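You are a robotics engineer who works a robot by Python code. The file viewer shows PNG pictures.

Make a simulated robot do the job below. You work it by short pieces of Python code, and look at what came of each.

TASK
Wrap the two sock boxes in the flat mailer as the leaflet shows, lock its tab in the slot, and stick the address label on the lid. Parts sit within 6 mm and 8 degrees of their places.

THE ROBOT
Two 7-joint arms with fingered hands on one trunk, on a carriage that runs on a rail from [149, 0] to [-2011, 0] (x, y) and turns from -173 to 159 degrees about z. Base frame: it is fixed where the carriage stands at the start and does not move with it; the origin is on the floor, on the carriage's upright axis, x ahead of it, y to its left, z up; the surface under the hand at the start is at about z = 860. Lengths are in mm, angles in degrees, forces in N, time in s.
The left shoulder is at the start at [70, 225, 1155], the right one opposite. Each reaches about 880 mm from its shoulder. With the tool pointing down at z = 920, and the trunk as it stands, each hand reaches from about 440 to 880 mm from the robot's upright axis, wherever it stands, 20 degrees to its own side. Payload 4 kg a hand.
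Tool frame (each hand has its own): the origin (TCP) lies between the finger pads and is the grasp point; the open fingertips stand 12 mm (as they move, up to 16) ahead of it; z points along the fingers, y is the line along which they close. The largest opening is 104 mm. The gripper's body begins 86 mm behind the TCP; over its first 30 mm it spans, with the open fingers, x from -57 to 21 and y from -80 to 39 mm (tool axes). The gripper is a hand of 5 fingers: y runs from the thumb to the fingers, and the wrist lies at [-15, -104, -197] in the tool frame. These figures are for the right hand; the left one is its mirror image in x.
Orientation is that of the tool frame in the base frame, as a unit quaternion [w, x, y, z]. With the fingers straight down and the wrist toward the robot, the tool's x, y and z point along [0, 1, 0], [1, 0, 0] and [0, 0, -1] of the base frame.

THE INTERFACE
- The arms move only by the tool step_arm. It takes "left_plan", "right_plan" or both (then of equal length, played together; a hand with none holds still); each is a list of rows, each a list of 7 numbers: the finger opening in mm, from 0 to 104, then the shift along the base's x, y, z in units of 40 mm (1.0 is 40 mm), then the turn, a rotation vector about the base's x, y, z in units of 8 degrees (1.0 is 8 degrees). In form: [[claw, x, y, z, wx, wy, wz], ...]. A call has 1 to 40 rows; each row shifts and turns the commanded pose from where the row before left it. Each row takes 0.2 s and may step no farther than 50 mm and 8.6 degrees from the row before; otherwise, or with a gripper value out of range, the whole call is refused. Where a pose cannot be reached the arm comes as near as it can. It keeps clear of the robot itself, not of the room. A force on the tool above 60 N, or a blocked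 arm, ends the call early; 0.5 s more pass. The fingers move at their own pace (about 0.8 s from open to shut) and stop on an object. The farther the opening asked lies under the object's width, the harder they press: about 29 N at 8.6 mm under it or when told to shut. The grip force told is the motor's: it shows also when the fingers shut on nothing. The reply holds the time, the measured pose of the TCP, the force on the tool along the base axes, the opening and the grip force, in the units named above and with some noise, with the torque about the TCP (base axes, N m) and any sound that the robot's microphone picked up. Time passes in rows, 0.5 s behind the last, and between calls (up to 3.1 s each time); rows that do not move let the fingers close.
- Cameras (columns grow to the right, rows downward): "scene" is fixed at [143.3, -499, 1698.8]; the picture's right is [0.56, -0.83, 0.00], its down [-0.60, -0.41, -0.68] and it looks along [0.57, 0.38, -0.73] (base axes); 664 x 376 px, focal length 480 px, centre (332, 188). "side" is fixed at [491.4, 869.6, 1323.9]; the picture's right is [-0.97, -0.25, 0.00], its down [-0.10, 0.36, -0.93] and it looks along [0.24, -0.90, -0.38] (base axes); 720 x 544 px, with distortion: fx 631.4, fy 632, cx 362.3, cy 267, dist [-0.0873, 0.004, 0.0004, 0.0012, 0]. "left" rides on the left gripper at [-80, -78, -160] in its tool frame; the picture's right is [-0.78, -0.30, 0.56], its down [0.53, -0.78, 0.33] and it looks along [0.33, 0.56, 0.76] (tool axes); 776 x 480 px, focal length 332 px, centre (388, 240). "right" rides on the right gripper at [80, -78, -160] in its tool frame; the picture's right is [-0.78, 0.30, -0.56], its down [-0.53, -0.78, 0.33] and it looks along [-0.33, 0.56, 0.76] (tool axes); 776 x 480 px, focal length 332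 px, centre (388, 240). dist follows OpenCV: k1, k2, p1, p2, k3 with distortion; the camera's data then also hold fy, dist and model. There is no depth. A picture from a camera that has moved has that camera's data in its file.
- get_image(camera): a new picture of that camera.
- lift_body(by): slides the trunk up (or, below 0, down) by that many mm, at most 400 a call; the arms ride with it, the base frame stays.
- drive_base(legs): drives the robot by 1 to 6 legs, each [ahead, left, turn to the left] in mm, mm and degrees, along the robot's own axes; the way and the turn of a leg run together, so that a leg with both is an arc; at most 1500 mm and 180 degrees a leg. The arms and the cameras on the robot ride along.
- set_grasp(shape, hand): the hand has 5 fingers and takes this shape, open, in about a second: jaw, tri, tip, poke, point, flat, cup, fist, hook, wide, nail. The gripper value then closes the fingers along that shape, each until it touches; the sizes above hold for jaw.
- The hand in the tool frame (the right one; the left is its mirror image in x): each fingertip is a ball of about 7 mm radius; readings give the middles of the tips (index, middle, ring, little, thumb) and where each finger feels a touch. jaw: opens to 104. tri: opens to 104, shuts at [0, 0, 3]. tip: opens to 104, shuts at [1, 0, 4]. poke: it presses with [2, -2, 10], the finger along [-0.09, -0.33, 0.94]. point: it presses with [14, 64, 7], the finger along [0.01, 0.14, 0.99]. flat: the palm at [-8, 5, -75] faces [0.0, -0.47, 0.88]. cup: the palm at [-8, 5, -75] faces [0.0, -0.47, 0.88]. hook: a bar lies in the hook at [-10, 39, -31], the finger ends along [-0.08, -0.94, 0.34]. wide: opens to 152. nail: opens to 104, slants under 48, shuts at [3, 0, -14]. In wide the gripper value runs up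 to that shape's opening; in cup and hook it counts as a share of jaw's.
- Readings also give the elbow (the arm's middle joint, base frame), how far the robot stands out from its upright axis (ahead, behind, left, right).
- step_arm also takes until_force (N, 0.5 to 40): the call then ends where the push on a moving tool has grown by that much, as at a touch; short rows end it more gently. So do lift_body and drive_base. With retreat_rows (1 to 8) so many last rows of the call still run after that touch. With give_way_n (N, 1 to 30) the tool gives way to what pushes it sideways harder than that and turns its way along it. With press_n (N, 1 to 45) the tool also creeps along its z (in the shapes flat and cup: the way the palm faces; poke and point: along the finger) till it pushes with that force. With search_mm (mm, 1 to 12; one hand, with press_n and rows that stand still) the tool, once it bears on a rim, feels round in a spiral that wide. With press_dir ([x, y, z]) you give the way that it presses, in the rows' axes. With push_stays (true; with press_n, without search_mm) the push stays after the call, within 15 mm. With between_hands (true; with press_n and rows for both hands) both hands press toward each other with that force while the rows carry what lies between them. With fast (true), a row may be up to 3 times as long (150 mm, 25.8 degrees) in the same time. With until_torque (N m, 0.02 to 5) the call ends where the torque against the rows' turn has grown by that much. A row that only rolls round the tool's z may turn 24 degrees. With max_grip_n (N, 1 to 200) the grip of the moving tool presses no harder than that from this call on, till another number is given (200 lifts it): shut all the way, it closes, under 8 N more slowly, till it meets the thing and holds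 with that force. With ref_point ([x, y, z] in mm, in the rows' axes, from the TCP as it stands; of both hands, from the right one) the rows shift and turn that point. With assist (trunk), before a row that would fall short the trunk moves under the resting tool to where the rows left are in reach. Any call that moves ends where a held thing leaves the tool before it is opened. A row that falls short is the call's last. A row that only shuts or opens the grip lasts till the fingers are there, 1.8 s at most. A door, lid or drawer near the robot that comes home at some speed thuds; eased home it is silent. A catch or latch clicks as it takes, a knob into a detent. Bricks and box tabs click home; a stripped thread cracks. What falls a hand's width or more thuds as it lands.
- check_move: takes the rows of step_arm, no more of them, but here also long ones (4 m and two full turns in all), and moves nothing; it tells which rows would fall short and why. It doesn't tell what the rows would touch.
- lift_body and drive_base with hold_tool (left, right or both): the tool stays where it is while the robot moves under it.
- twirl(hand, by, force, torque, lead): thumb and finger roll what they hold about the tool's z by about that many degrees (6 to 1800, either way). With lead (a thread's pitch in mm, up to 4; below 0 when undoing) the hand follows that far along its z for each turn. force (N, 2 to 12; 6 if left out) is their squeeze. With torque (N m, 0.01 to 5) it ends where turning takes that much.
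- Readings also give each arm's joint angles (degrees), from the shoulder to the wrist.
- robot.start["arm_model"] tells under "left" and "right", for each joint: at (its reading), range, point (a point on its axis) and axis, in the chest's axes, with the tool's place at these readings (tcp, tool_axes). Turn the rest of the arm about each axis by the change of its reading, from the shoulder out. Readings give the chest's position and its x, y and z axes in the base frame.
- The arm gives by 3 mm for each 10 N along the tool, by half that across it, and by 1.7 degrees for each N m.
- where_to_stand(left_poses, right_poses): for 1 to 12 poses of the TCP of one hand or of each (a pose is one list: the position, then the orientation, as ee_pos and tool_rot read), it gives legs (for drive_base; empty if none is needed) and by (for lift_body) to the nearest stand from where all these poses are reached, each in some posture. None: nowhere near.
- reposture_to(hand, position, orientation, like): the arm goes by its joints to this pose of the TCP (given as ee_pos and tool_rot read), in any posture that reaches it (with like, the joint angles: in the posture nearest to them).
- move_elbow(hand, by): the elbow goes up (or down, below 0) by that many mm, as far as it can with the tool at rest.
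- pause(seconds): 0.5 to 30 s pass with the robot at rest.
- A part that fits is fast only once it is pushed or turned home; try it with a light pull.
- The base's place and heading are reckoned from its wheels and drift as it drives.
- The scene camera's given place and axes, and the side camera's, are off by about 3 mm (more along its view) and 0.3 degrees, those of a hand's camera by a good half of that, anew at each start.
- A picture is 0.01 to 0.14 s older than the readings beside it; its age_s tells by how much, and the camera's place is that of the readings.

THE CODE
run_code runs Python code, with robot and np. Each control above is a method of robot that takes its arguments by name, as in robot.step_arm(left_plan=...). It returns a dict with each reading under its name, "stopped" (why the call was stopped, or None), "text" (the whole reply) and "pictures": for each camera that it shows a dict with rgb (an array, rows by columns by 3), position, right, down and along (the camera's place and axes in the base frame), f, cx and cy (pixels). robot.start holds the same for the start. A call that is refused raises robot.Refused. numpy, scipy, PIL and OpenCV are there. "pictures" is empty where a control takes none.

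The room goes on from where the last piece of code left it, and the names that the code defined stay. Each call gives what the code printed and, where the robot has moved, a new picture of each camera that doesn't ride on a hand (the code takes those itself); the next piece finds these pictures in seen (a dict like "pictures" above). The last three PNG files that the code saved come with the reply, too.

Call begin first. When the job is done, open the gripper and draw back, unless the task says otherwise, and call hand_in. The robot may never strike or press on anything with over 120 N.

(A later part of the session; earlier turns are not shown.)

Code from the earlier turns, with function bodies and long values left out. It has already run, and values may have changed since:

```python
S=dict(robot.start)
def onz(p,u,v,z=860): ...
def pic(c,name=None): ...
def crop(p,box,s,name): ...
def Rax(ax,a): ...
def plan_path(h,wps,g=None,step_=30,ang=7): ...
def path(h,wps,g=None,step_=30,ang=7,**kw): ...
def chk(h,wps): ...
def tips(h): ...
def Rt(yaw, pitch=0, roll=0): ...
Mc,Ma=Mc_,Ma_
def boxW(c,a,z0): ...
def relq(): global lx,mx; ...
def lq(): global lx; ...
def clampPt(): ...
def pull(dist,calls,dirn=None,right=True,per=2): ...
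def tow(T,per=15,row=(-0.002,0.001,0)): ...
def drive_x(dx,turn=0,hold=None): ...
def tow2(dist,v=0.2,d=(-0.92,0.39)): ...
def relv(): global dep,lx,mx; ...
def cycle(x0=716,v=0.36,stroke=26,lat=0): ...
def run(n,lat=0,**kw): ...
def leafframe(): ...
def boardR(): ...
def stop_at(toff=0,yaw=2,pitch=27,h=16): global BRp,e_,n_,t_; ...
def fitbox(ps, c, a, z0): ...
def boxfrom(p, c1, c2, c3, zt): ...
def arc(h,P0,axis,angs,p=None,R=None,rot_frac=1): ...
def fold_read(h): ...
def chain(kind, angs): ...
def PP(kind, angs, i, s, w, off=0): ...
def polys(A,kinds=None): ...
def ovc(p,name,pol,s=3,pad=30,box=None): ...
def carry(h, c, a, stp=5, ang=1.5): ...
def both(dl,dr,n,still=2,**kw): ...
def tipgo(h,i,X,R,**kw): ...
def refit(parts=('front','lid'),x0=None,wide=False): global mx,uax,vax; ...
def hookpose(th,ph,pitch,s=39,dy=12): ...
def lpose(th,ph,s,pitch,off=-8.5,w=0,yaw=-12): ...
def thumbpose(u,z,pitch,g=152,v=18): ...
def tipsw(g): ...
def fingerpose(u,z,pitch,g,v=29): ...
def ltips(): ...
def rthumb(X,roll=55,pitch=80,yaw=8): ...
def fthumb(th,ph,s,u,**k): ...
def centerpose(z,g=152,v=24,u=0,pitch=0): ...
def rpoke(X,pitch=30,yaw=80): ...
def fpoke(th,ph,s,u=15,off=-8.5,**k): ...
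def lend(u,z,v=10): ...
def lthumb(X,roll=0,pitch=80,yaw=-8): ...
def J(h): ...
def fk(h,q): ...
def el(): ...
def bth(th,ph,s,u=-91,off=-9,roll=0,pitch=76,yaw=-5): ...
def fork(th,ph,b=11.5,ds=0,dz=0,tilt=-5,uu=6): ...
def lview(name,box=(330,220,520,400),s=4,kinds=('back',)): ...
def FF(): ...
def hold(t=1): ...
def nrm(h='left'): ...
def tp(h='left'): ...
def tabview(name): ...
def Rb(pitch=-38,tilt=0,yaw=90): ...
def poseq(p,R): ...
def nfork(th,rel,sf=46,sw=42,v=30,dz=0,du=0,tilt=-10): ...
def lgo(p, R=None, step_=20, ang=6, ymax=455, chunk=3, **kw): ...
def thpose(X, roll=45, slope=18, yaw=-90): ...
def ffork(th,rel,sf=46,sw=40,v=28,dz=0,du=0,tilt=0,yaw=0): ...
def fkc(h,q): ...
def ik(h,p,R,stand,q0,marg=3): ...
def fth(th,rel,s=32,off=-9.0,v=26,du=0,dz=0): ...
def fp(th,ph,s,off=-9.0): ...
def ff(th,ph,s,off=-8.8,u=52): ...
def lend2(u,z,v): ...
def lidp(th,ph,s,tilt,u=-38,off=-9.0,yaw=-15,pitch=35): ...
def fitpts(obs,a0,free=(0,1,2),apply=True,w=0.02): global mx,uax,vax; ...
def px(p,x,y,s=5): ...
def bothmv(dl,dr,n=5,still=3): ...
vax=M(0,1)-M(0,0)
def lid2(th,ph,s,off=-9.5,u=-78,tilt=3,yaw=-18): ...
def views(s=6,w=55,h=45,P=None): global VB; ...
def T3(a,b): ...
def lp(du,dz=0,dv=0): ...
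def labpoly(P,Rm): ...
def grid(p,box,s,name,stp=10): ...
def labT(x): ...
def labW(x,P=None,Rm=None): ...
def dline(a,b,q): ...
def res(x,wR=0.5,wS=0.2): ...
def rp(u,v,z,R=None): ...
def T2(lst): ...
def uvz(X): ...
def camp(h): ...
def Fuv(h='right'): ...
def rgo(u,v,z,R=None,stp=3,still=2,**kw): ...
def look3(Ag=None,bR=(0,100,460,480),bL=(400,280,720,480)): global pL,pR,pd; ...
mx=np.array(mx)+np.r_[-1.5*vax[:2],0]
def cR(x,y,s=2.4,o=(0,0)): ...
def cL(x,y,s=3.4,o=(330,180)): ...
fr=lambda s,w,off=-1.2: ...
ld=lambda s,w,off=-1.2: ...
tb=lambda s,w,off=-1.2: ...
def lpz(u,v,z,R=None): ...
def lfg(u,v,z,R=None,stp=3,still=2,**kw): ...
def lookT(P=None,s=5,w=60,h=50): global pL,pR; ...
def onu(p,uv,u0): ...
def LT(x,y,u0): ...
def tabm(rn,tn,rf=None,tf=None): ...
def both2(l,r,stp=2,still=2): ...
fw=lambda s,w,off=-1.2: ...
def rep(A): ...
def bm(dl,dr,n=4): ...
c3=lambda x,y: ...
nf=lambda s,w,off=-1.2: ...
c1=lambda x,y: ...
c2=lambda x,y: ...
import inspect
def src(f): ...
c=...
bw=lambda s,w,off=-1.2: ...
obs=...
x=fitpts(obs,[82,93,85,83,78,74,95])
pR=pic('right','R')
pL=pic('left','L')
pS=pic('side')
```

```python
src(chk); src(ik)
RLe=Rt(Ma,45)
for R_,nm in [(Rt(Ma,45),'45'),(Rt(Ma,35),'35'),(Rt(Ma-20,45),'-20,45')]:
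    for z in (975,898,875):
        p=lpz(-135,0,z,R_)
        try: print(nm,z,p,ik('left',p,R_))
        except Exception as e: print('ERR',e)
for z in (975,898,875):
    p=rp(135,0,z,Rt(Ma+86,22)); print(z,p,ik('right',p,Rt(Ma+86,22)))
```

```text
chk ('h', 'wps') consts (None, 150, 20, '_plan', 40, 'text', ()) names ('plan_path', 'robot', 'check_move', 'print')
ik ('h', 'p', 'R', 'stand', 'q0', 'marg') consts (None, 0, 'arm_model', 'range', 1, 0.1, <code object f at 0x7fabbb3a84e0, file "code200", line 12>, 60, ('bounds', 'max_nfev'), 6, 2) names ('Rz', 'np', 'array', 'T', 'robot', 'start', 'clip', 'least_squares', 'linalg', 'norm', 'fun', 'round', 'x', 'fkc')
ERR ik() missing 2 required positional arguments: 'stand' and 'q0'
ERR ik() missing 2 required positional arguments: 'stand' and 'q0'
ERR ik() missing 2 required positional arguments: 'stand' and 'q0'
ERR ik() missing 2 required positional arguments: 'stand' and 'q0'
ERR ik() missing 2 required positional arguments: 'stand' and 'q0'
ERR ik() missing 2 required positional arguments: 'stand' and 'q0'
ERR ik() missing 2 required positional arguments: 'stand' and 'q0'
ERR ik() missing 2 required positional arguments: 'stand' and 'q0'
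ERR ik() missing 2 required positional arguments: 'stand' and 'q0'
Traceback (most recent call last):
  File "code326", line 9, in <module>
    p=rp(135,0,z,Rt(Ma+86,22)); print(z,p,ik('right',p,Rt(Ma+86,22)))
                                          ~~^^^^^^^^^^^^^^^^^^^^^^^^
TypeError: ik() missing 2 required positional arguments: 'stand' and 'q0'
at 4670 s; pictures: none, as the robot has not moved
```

```python
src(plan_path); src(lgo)
RLe=Rt(Ma,45); RRe=Rt(Ma+86,22)
chk('left',[(lpz(-135,0,995,RLe),RLe),(lpz(-135,0,898,RLe),RLe),(lpz(-105,0,875,RLe),RLe)])
chk('right',[(rp(135,0,985,RRe),RRe),(rp(135,0,898,RRe),RRe),(rp(105,0,875,RRe),RRe)])
print(J('left'),J('right'))
print([ (j['range']) for j in robot.start['arm_model']['left']['joints']] if 'joints' in robot.start['arm_model']['left'] else robot.start['arm_model']['left'].keys())
```

```text
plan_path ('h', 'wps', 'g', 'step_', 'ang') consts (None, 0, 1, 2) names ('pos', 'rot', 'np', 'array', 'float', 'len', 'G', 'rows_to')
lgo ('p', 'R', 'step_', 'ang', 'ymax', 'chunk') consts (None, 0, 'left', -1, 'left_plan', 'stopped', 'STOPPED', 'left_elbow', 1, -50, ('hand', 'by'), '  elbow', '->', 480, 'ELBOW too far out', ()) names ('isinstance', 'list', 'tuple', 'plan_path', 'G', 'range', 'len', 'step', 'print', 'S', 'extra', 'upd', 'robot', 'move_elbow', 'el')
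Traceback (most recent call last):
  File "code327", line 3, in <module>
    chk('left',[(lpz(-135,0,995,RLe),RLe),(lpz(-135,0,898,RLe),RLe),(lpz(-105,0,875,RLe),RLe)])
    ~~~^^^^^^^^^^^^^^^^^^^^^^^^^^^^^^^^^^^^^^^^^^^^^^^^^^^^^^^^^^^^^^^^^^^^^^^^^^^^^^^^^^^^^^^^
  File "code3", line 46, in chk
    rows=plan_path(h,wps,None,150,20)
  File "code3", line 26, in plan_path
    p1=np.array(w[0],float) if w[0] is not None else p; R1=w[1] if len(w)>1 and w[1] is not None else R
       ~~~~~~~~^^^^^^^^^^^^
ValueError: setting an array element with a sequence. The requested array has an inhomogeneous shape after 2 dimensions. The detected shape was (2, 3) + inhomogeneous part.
at 4670 s; pictures: none, as the robot has not moved
```

```python
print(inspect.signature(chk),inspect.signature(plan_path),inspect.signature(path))
chk('left',(lpz(-135,0,995,RLe),RLe),(lpz(-135,0,898,RLe),RLe),(lpz(-105,0,875,RLe),RLe))
chk('right',(rp(135,0,985,RRe),RRe),(rp(135,0,898,RRe),RRe),(rp(105,0,875,RRe),RRe))
print(J('left'),J('right'))
print(robot.start['arm_model']['left']['range'] if 'range' in robot.start['arm_model']['left'] else robot.start['arm_model']['left'].keys())
```

```text
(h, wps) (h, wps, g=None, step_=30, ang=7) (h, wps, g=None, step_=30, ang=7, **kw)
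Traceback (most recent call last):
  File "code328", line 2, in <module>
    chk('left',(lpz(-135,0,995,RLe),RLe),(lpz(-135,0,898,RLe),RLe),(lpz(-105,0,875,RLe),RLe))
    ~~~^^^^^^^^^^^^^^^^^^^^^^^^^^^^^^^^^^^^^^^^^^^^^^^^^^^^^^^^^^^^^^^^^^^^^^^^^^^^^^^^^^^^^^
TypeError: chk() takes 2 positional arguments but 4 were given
at 4670 s; pictures: none, as the robot has not moved
```

```python
chk('left',[lpz(-135,0,995,RLe),lpz(-135,0,898,RLe),lpz(-105,0,875,RLe)])
chk('right',[rp(135,0,985,RRe),rp(135,0,898,RRe),rp(105,0,875,RRe)])
print(J('left'),J('right'))
am=robot.start['arm_model']['left']; print(am['range'] if 'range' in am else am.keys())
```

```text
every row is in reach
left fingertips at the last pose, as now bent (base frame): [[540.0, 78.0, 876.0], [509.0, 103.0, 908.0], [506.0, 120.0, 911.0], [505.0, 134.0, 914.0], [507.0, 87.0, 904.0]]
every row is in reach
right fingertips at the last pose, as now bent (base frame): [[734.0, 3.0, 875.0], [736.0, -21.0, 919.0], [748.0, -33.0, 925.0], [757.0, -42.0, 930.0], [724.0, -12.0, 914.0]]
[61.3, 22.8, -53.1, 83.7, 40.3, -52.7, 20.6] [92.0, 48.1, -106.5, 80.5, -20.5, 24.7, 105.9]
[[-66.0, 170.0], [-23.0, 147.0], [-147.0, 147.0], [2.0, 144.0], [-164.0, 164.0], [-115.0, 115.0], [-172.0, 172.0]]
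at 4670 s; pictures: scene, side
```

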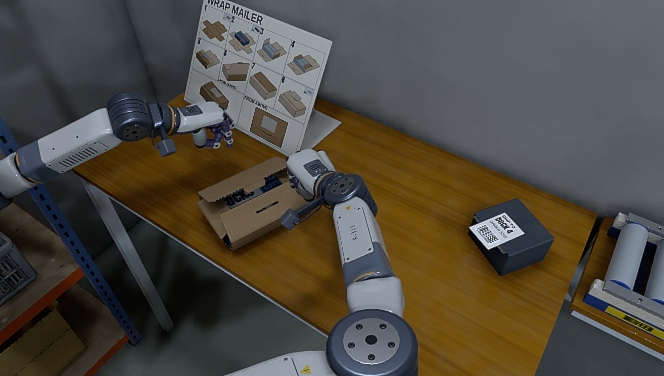

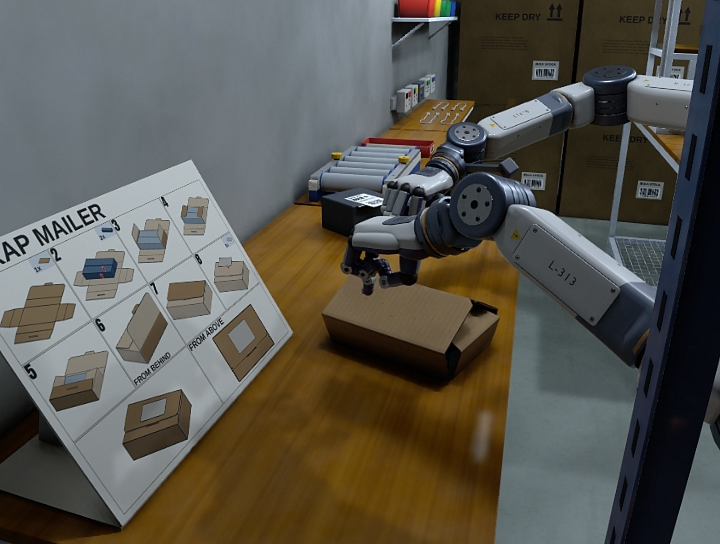

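```python
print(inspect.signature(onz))
pS=pic('side'); pC=pic('scene')
for p,uv in [(pS,(292,333)),(pC,(298,153)),(pS,(122,527))]:
    X=onz(p,uv,865); print(X,uvz(X))
lgo(*lpz(-60,60,1000,Rt(Ma,32)))
lgo(*lpz(-140,0,990,RLe))
print(uvz(tips('left')[0]),S['left_elbow'])
rgo(60,-76,1000,stp=10)
rgo(138,0,990,R=RRe,stp=12)
pR=pic('right','R'); pL=pic('left','L')
```

```text
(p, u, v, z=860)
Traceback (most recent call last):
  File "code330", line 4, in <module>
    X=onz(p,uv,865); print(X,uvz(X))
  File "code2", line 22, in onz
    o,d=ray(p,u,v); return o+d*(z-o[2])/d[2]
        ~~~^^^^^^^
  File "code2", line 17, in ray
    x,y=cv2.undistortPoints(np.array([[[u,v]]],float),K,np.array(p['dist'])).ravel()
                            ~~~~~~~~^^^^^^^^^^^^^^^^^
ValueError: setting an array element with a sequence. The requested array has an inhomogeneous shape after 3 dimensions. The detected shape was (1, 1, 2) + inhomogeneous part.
at 4670 s; pictures: none, as the robot has not moved
```

```python
for p,uv in [(pS,(292,333)),(pC,(298,153)),(pS,(122,527))]:
    X=onz(p,*uv,865); print(X,uvz(X))
lgo(*lpz(-60,60,1000,Rt(Ma,32)))
lgo(*lpz(-140,0,990,RLe))
print(uvz(tips('left')[0]),S['left_elbow'])
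rgo(60,-76,1000,stp=10)
rgo(138,0,990,R=RRe,stp=12)
pR=pic('right','R'); pL=pic('left','L')
```

```text
[814.6  64.4 865. ] [158.6  84.8 865. ]
[845.1  80.2 865. ] [181.5 110.4 865. ]
[834.3 485.9 865. ] [ 27.7 486.  865. ]
elbows [220.4, 416.1, 993.3] [350.0, -413.9, 1179.7] JL [49.9, 28.8, -49.2, 106.6, 25.1, -53.3, 33.3] JR [92.0, 48.1, -106.5, 80.5, -20.5, 24.7, 105.9]
elbows [135.7, 419.4, 926.6] [348.8, -413.0, 1180.4] JL [29.4, 31.3, -47.1, 126.5, -2.2, -48.8, 44.1] JR [91.9, 48.1, -106.5, 80.4, -20.4, 24.7, 105.8]
[-138.1    0.6  988.8] [135.7, 419.4, 926.6]
[ 58.5 -77.1 998.6] F [-0.1 -0.1  0.1] None
[138.5  -1.4 989.4] F [-0.5 -0.1 -0.6] None
at 4678 s; pictures: scene, side, R.png, L.png
```

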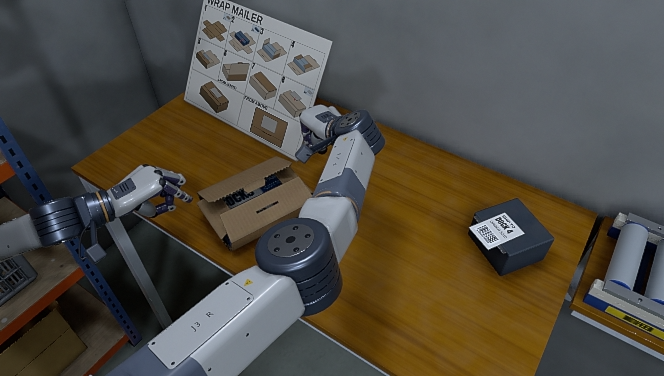

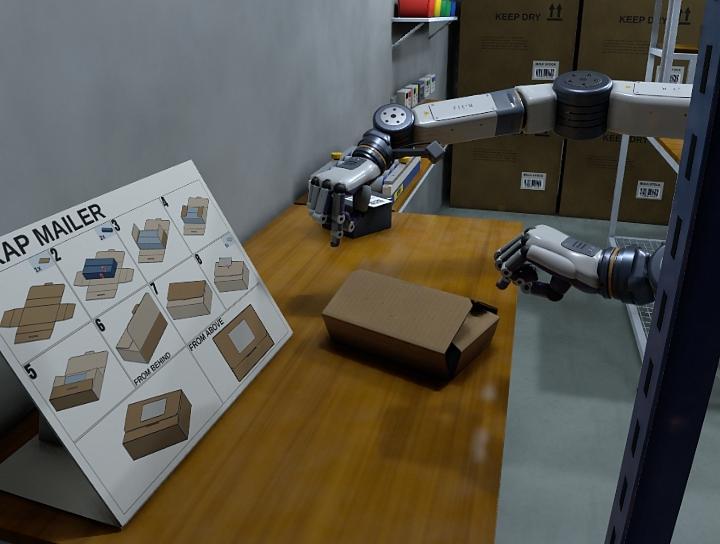

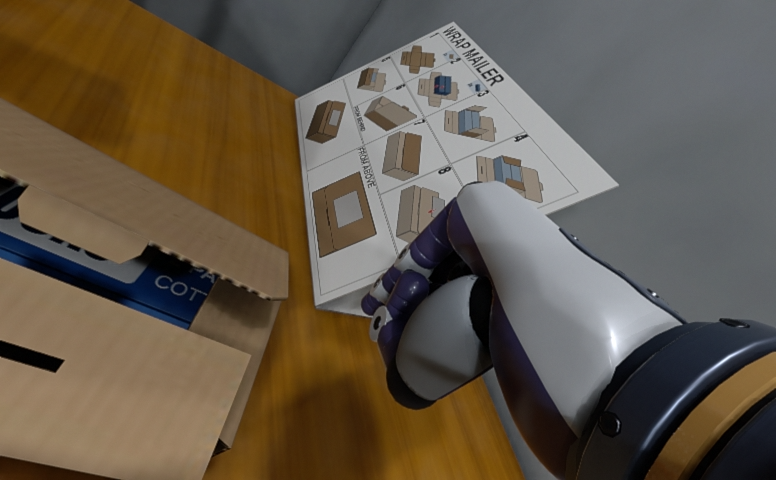

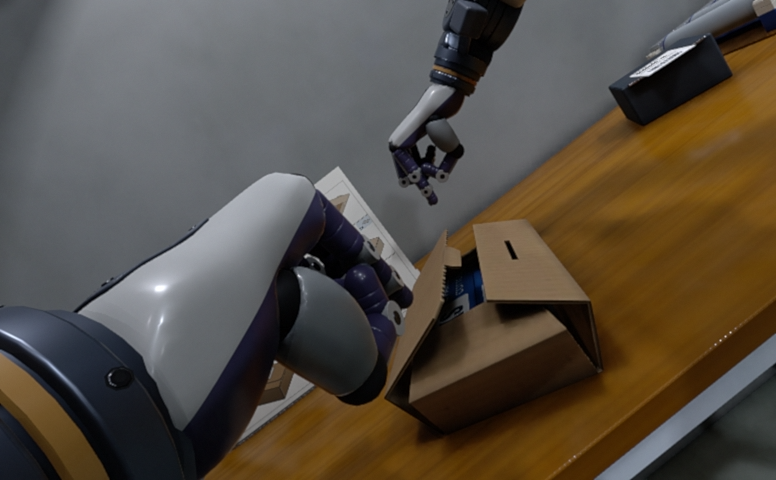

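```python
lgo(*lpz(-140,0,940,RLe))
lfg(-140,0,899,R=RLe,stp=5)
rgo(138,0,900,R=RRe,stp=6)
pR=pic('right','R'); pL=pic('left','L'); pS=pic('side'); crop(pS,(280,200,620,430),3.6,'S')
```

```text
elbows [107.3, 410.3, 905.7] [409.5, -269.4, 1178.3] JL [22.8, 30.4, -47.0, 122.2, -8.8, -41.3, 45.1] JR [91.2, 21.3, -107.4, 35.1, -19.9, 46.7, 108.4]
L [-135.5   -1.1  899. ] F [ 0.1 -0.2  0.1] None [90.1, 403.1, 898.5]
[136.8  -2.1 900.3] F [-0.1  0.1  0.1] None
at 4685 s; pictures: scene, side, R.png, L.png, S.png
```

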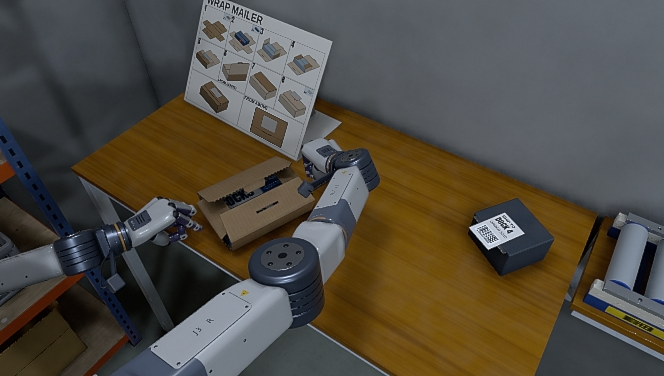

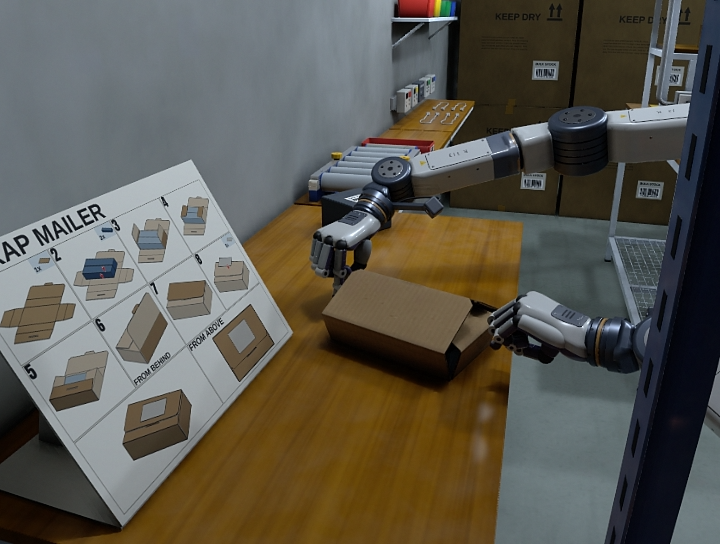

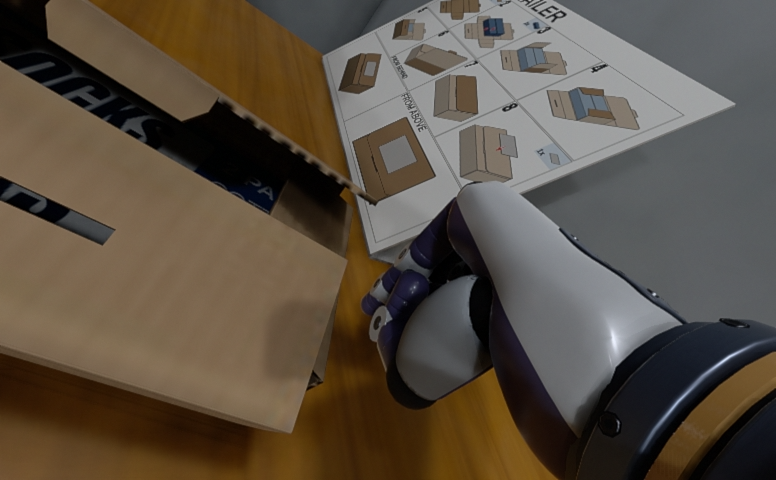

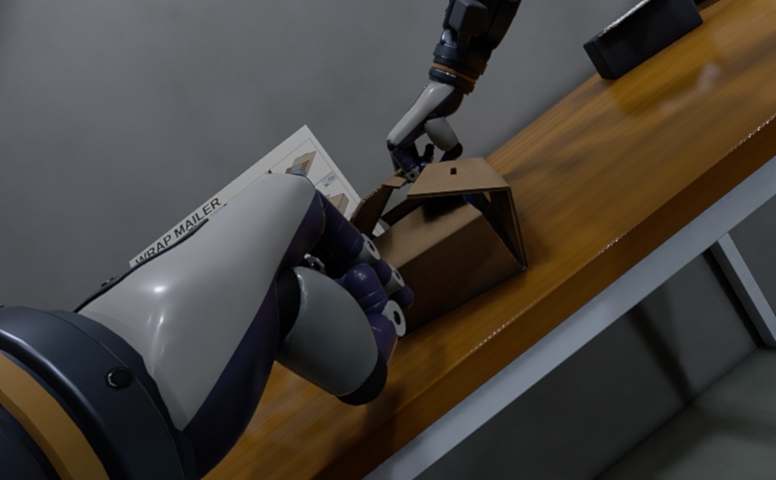

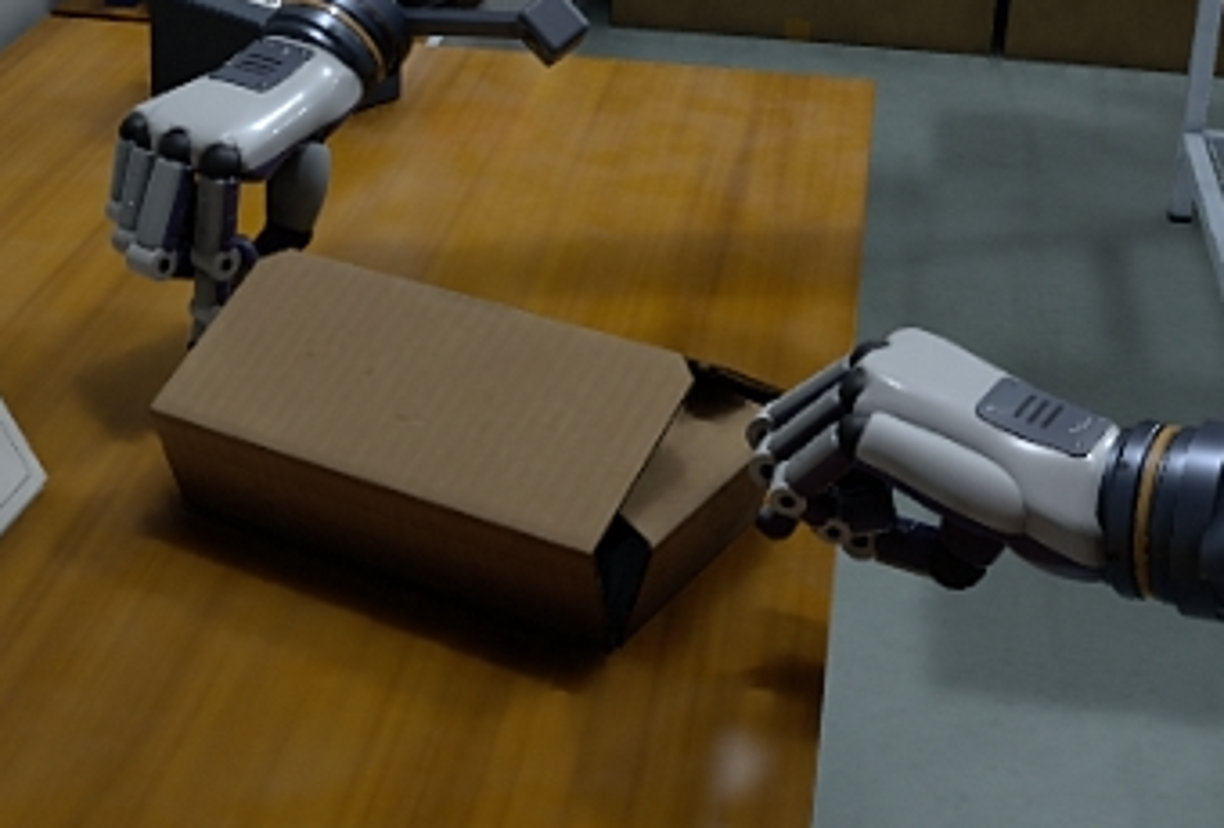

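```python
bm((9,0,0),(-9,0,0),n=4)
for i in range(5):
    bm((3.5,0,0),(-3.5,0,0),n=2)
    print(S.get('left_touch'),S.get('right_touch'))
    if abs(Fuv('left')[0])>5 or abs(Fuv('right')[0])>5: break
pR=pic('right','R'); pL=pic('left','L'); pS=pic('side'); crop(pS,(280,200,620,430),3.6,'S')
```

```text
FL [0.13, 0.06, 0.34] FR [-0.01, -0.05, 0.22] touch [True, False, False, False, False]
   L [-127.4   -0.8  900.2] [0.1 0.1 0.3] R [129.4  -2.8 898.8] [ 0.  -0.1  0.2] None
FL [0.58, -0.4, -0.1] FR [-0.07, -0.12, 0.12] touch [True, False, False, False, False]
   L [-124.2   -1.9  898.9] [ 0.7 -0.2 -0.1] R [123.8  -2.2 899. ] [-0.  -0.1  0.1] None
[[-9.6, 3.4, -5.1], None, None, None, None] [[6.1, -5.0, 7.7], None, None, None, None]
FL [-0.03, -0.1, 0.35] FR [0.01, 0.16, -0.12] touch [True, False, False, False, False]
   L [-119.9   -0.6  898.9] [ 0.  -0.1  0.3] R [119.9  -2.2 900.5] [-0.1  0.1 -0.1] None
[[-9.6, 3.4, -5.1], None, None, None, None] [[6.1, -5.0, 7.7], None, None, None, None]
FL [-0.47, 0.19, -0.15] FR [0.3, 0.04, 0.21] touch [True, False, False, False, False]
   L [-120.     0.9  898.3] [-0.5  0.  -0.1] R [118.3  -0.8 899.1] [0.3 0.1 0.2] None
[[-9.6, 3.4, -5.1], None, None, None, None] [[6.1, -5.0, 7.7], None, None, None, None]
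FL [-0.71, 0.69, -0.18] FR [0.21, -0.44, 0.08] touch [True, False, False, False, False]
   L [-114.6    0.9  899.1] [-0.9  0.4 -0.2] R [115.3   0.2 900.3] [ 0.3 -0.3  0.1] None
[[-5.4, 3.6, 10.6], None, None, None, None] [[6.1, -5.0, 7.7], None, None, None, None]
FL [-0.73, 1.41, -0.3] FR [0.76, -0.06, 0.36] touch [True, False, False, False, False]
   L [-112.5   -0.5  900.2] [-1.2  1.1 -0.3] R [113.8   0.4 900.2] [0.7 0.2 0.4] None
[[-5.0, 3.7, 11.1], None, None, None, None] [[8.7, 3.3, -5.9], None, None, None, None]
at 4692 s; pictures: scene, side, R.png, L.png, S.png
```

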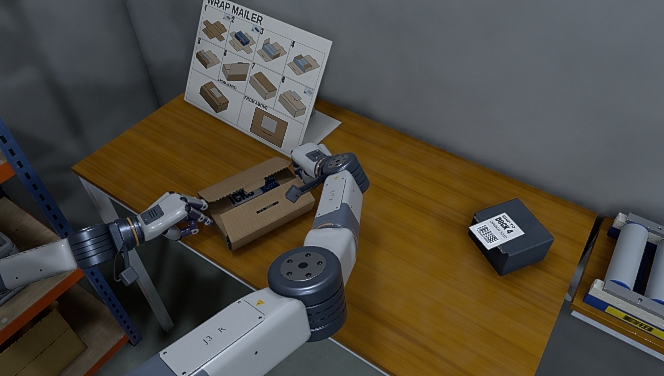

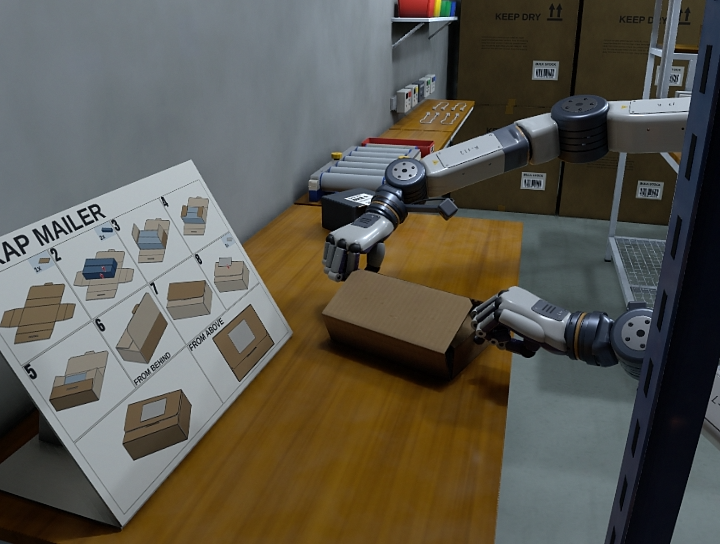

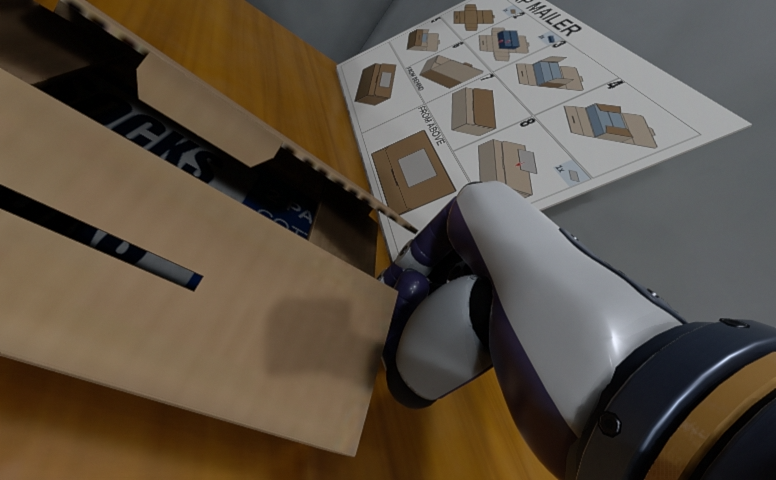

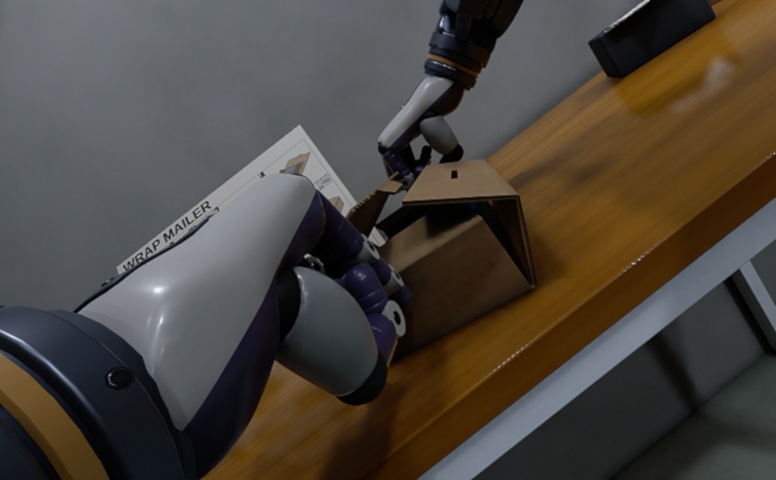

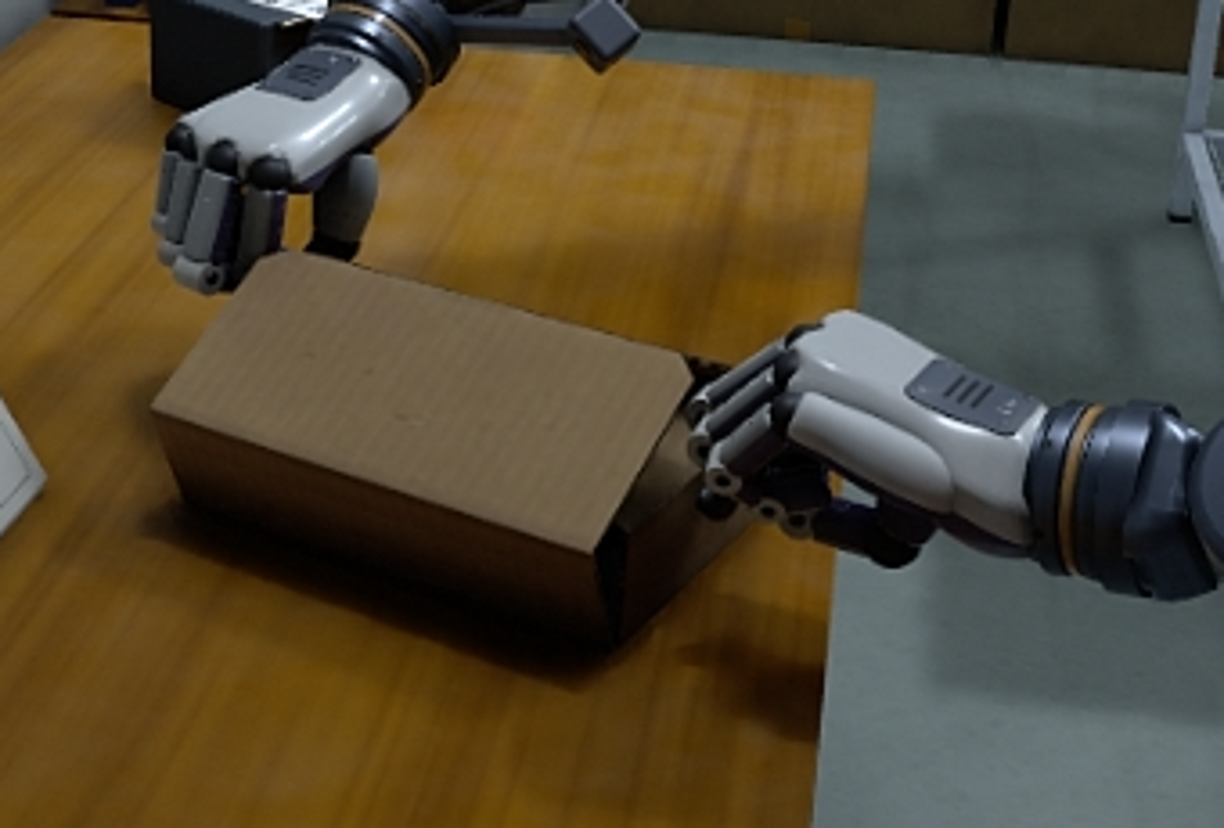

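```python
for i in range(5):
    bm((2.5,0,0),(-2.8,0,0),n=2)
    print(S.get('left_touch'),S.get('right_touch'))
    if abs(Fuv('left')[0])>3.5 or abs(Fuv('right')[0])>3.5: break
pR=pic('right','R'); pL=pic('left','L'); pS=pic('side'); crop(pS,(280,200,620,430),3.6,'S')
```

```text
FL [-1.52, 0.22, -0.42] FR [0.62, -0.27, -0.12] touch [True, False, False, False, False]
   L [-108.5   -0.3  899.7] [-1.5 -0.3 -0.4] R [109.7   0.5 899.9] [ 0.7 -0.  -0.1] None
[[-5.2, 3.8, 11.2], None, None, None, None] [[9.0, 4.4, -6.4], None, None, None, None]
FL [-2.75, 1.03, 0.14] FR [2.79, -1.21, 0.08] touch [True, False, False, False, False]
   L [-107.5   -1.3  900. ] [-2.9 -0.   0.1] R [107.6  -1.4 900.8] [ 3.  -0.1  0.1] None
[[-6.0, 3.8, 10.9], None, None, None, None] [[8.7, 2.5, -2.1], None, None, None, [8.7, -38.6, -44.6]]
FL [-4.72, 2.44, 2.31] FR [6.04, -3.2, -0.24] touch [True, False, False, False, False]
   L [-108.7   -0.8  899.1] [-5.3  0.6  2.3] R [106.5  -1.2 899.7] [ 6.8 -0.8 -0.2] None
[[-4.7, 1.9, 9.8], None, None, None, None] [[8.0, 3.2, -2.0], None, None, None, [8.3, -38.1, -44.0]]
at 4695 s; pictures: scene, side, R.png, L.png, S.png
```

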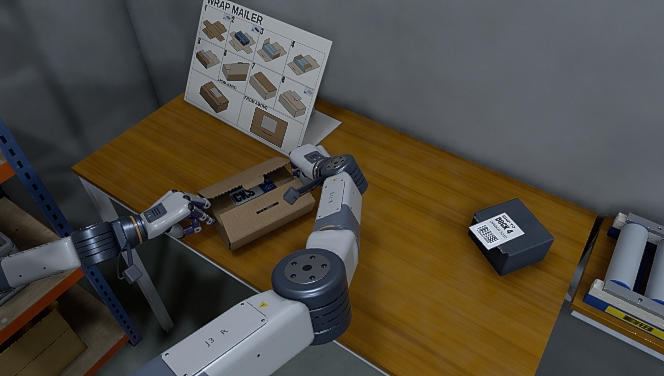

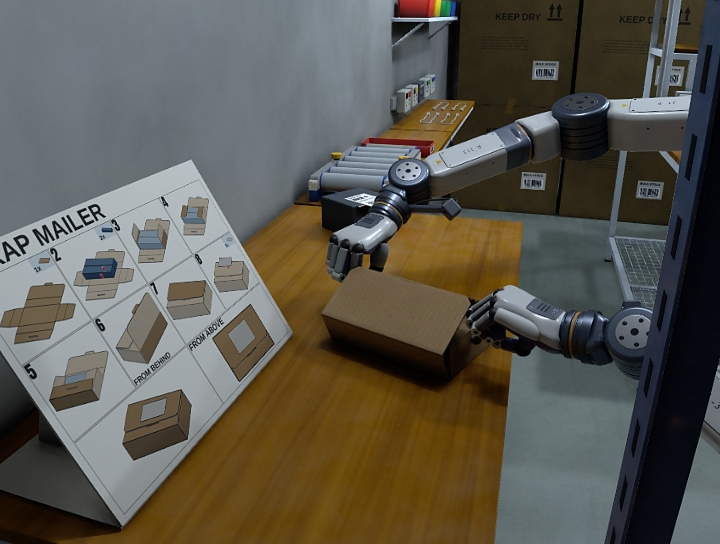

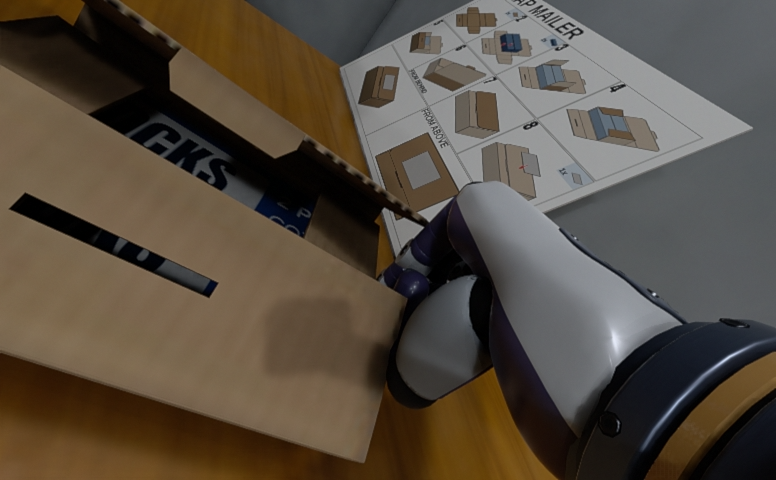

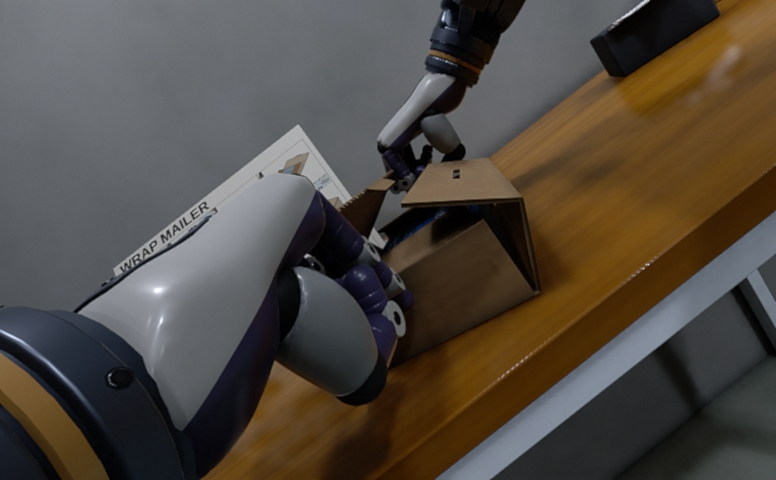

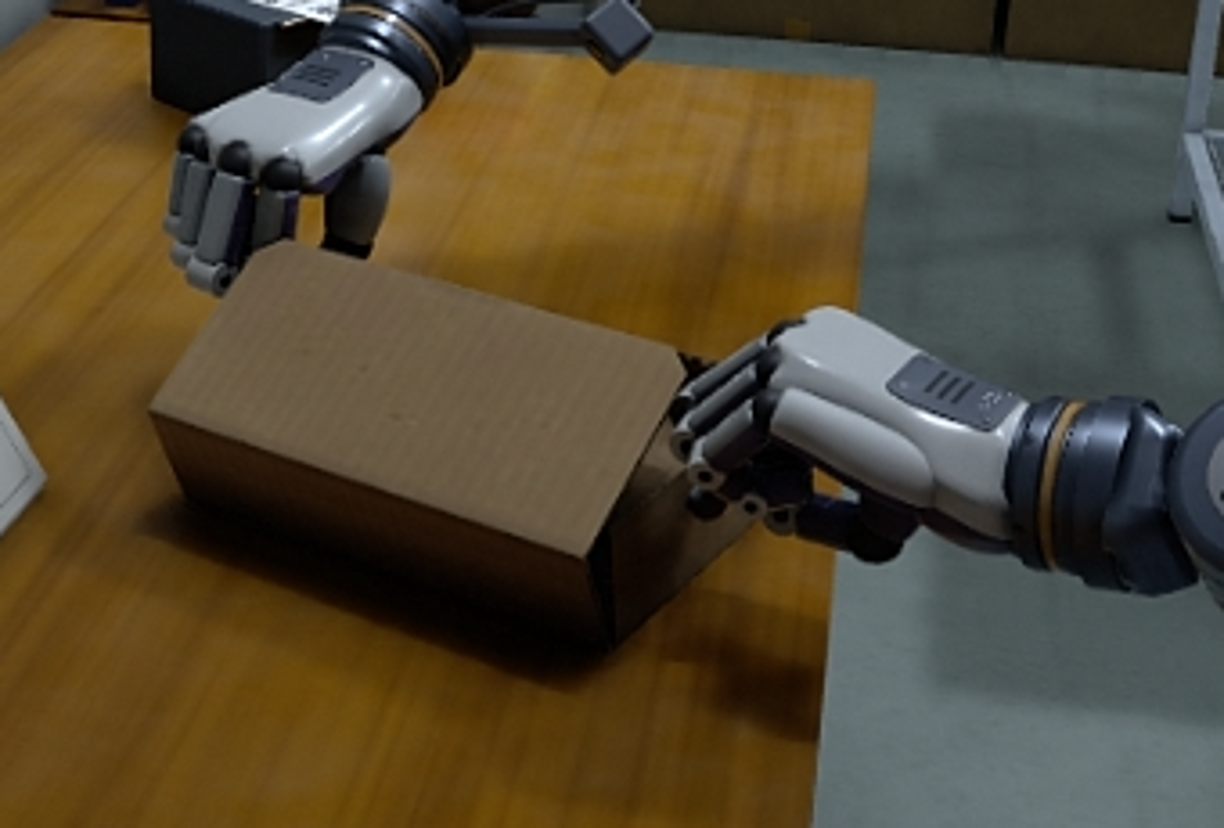

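```python
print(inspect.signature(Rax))
bm((-8,0,0),(10,0,0),n=4)
bm((-14,0,0),(16,0,0),n=4)
RRf=Rax(vax,20)@RRe
print(RRf)
rgo(135,0,902,R=RRf,stp=4)
RLf=Rt(Ma,58)
lgo(*lpz(-134,-3,902,RLf))
print(uvz(tips('left')[0]),[uvz(t) for t in tips('left')],[uvz(t) for t in tips('right')])
pR=pic('right','R'); pL=pic('left','L'); pS=pic('side'); crop(pS,(280,200,620,430),3.6,'S')
```

```text
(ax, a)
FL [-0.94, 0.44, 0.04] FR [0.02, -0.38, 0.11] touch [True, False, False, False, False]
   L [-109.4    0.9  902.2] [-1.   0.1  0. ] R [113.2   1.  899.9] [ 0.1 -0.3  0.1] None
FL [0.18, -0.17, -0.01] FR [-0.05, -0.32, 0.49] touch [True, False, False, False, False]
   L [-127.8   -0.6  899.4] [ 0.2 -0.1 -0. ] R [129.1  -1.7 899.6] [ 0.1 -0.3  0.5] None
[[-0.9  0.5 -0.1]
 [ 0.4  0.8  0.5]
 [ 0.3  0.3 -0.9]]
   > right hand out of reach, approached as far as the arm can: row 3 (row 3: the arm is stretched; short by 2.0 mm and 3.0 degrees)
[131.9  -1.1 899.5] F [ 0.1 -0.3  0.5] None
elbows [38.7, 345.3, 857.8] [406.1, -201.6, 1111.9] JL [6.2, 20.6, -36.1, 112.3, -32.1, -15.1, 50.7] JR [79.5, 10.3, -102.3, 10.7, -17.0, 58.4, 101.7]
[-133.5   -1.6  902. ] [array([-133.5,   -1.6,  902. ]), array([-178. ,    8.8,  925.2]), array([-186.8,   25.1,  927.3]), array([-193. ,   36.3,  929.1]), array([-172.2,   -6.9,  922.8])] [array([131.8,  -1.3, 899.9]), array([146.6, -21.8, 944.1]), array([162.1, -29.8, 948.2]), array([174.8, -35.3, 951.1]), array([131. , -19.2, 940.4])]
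at 4701 s; pictures: scene, side, R.png, L.png, S.png
```

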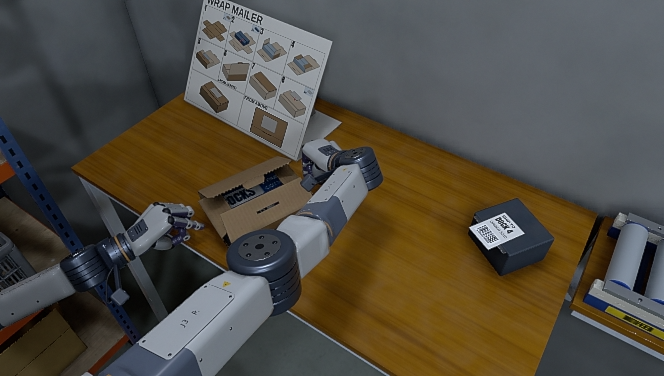

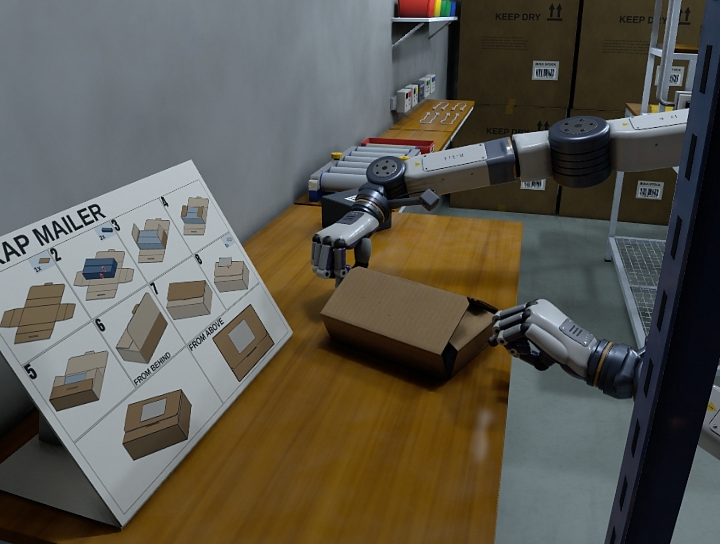

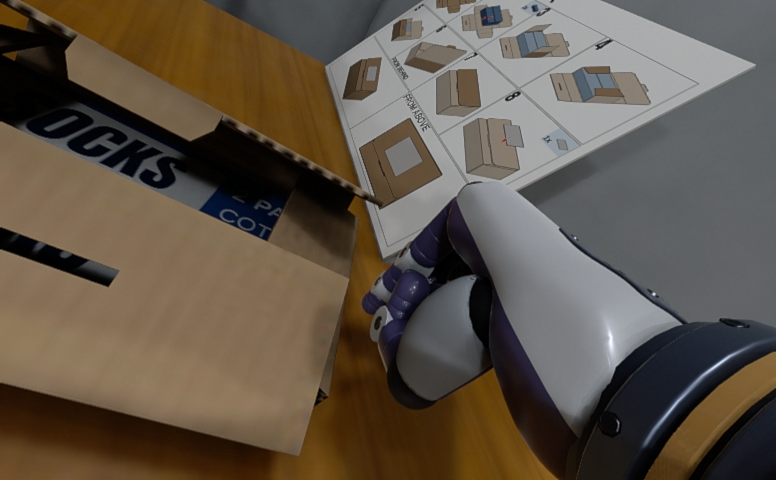

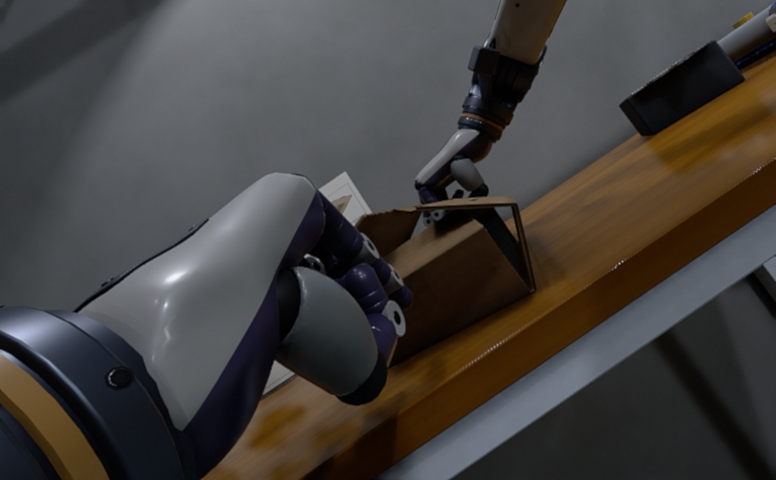

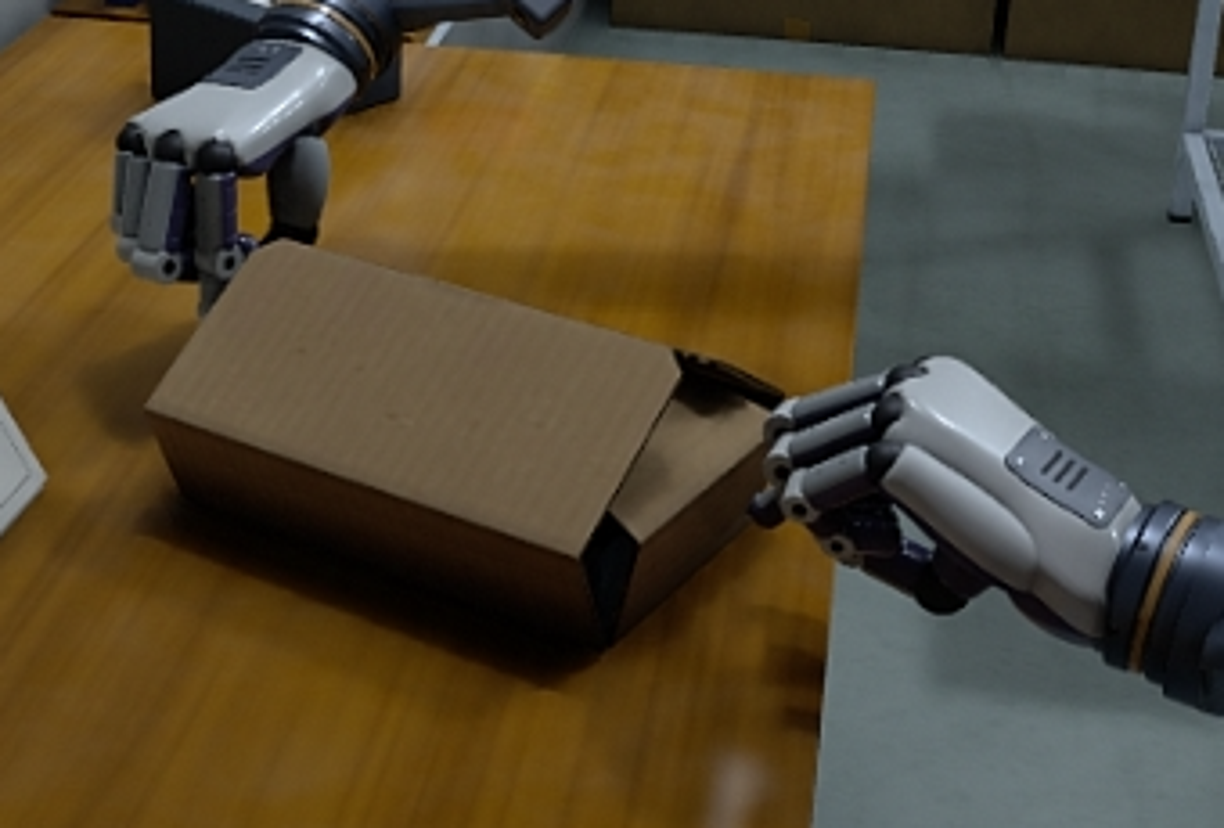

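```python
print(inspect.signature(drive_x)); print({k:v for k,v in S.items() if 'stands' in k or 'robot' in k})
drive_x(35,0,hold='both')
print(uvz(tips('left')[0]),uvz(tips('right')[0]),S['left_elbow'],J('right'))
rgo(133,0,879,R=RRf,stp=4)
rgo(120,0,877,R=RRf,stp=3)
print(S.get('right_touch'))
pR=pic('right','R'); pL=pic('left','L'); pS=pic('side'); crop(pS,(280,200,620,430),3.6,'S')
```

```text
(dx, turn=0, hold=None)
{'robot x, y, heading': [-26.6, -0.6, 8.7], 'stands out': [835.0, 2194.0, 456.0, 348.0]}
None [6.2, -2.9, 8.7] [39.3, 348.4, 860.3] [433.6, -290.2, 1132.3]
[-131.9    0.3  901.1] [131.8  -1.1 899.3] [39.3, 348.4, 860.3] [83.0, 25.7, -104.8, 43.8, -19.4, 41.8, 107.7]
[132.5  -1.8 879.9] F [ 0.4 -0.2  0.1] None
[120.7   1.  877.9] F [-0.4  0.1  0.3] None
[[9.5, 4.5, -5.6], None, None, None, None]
at 4706 s; pictures: scene, side, R.png, L.png, S.png
```

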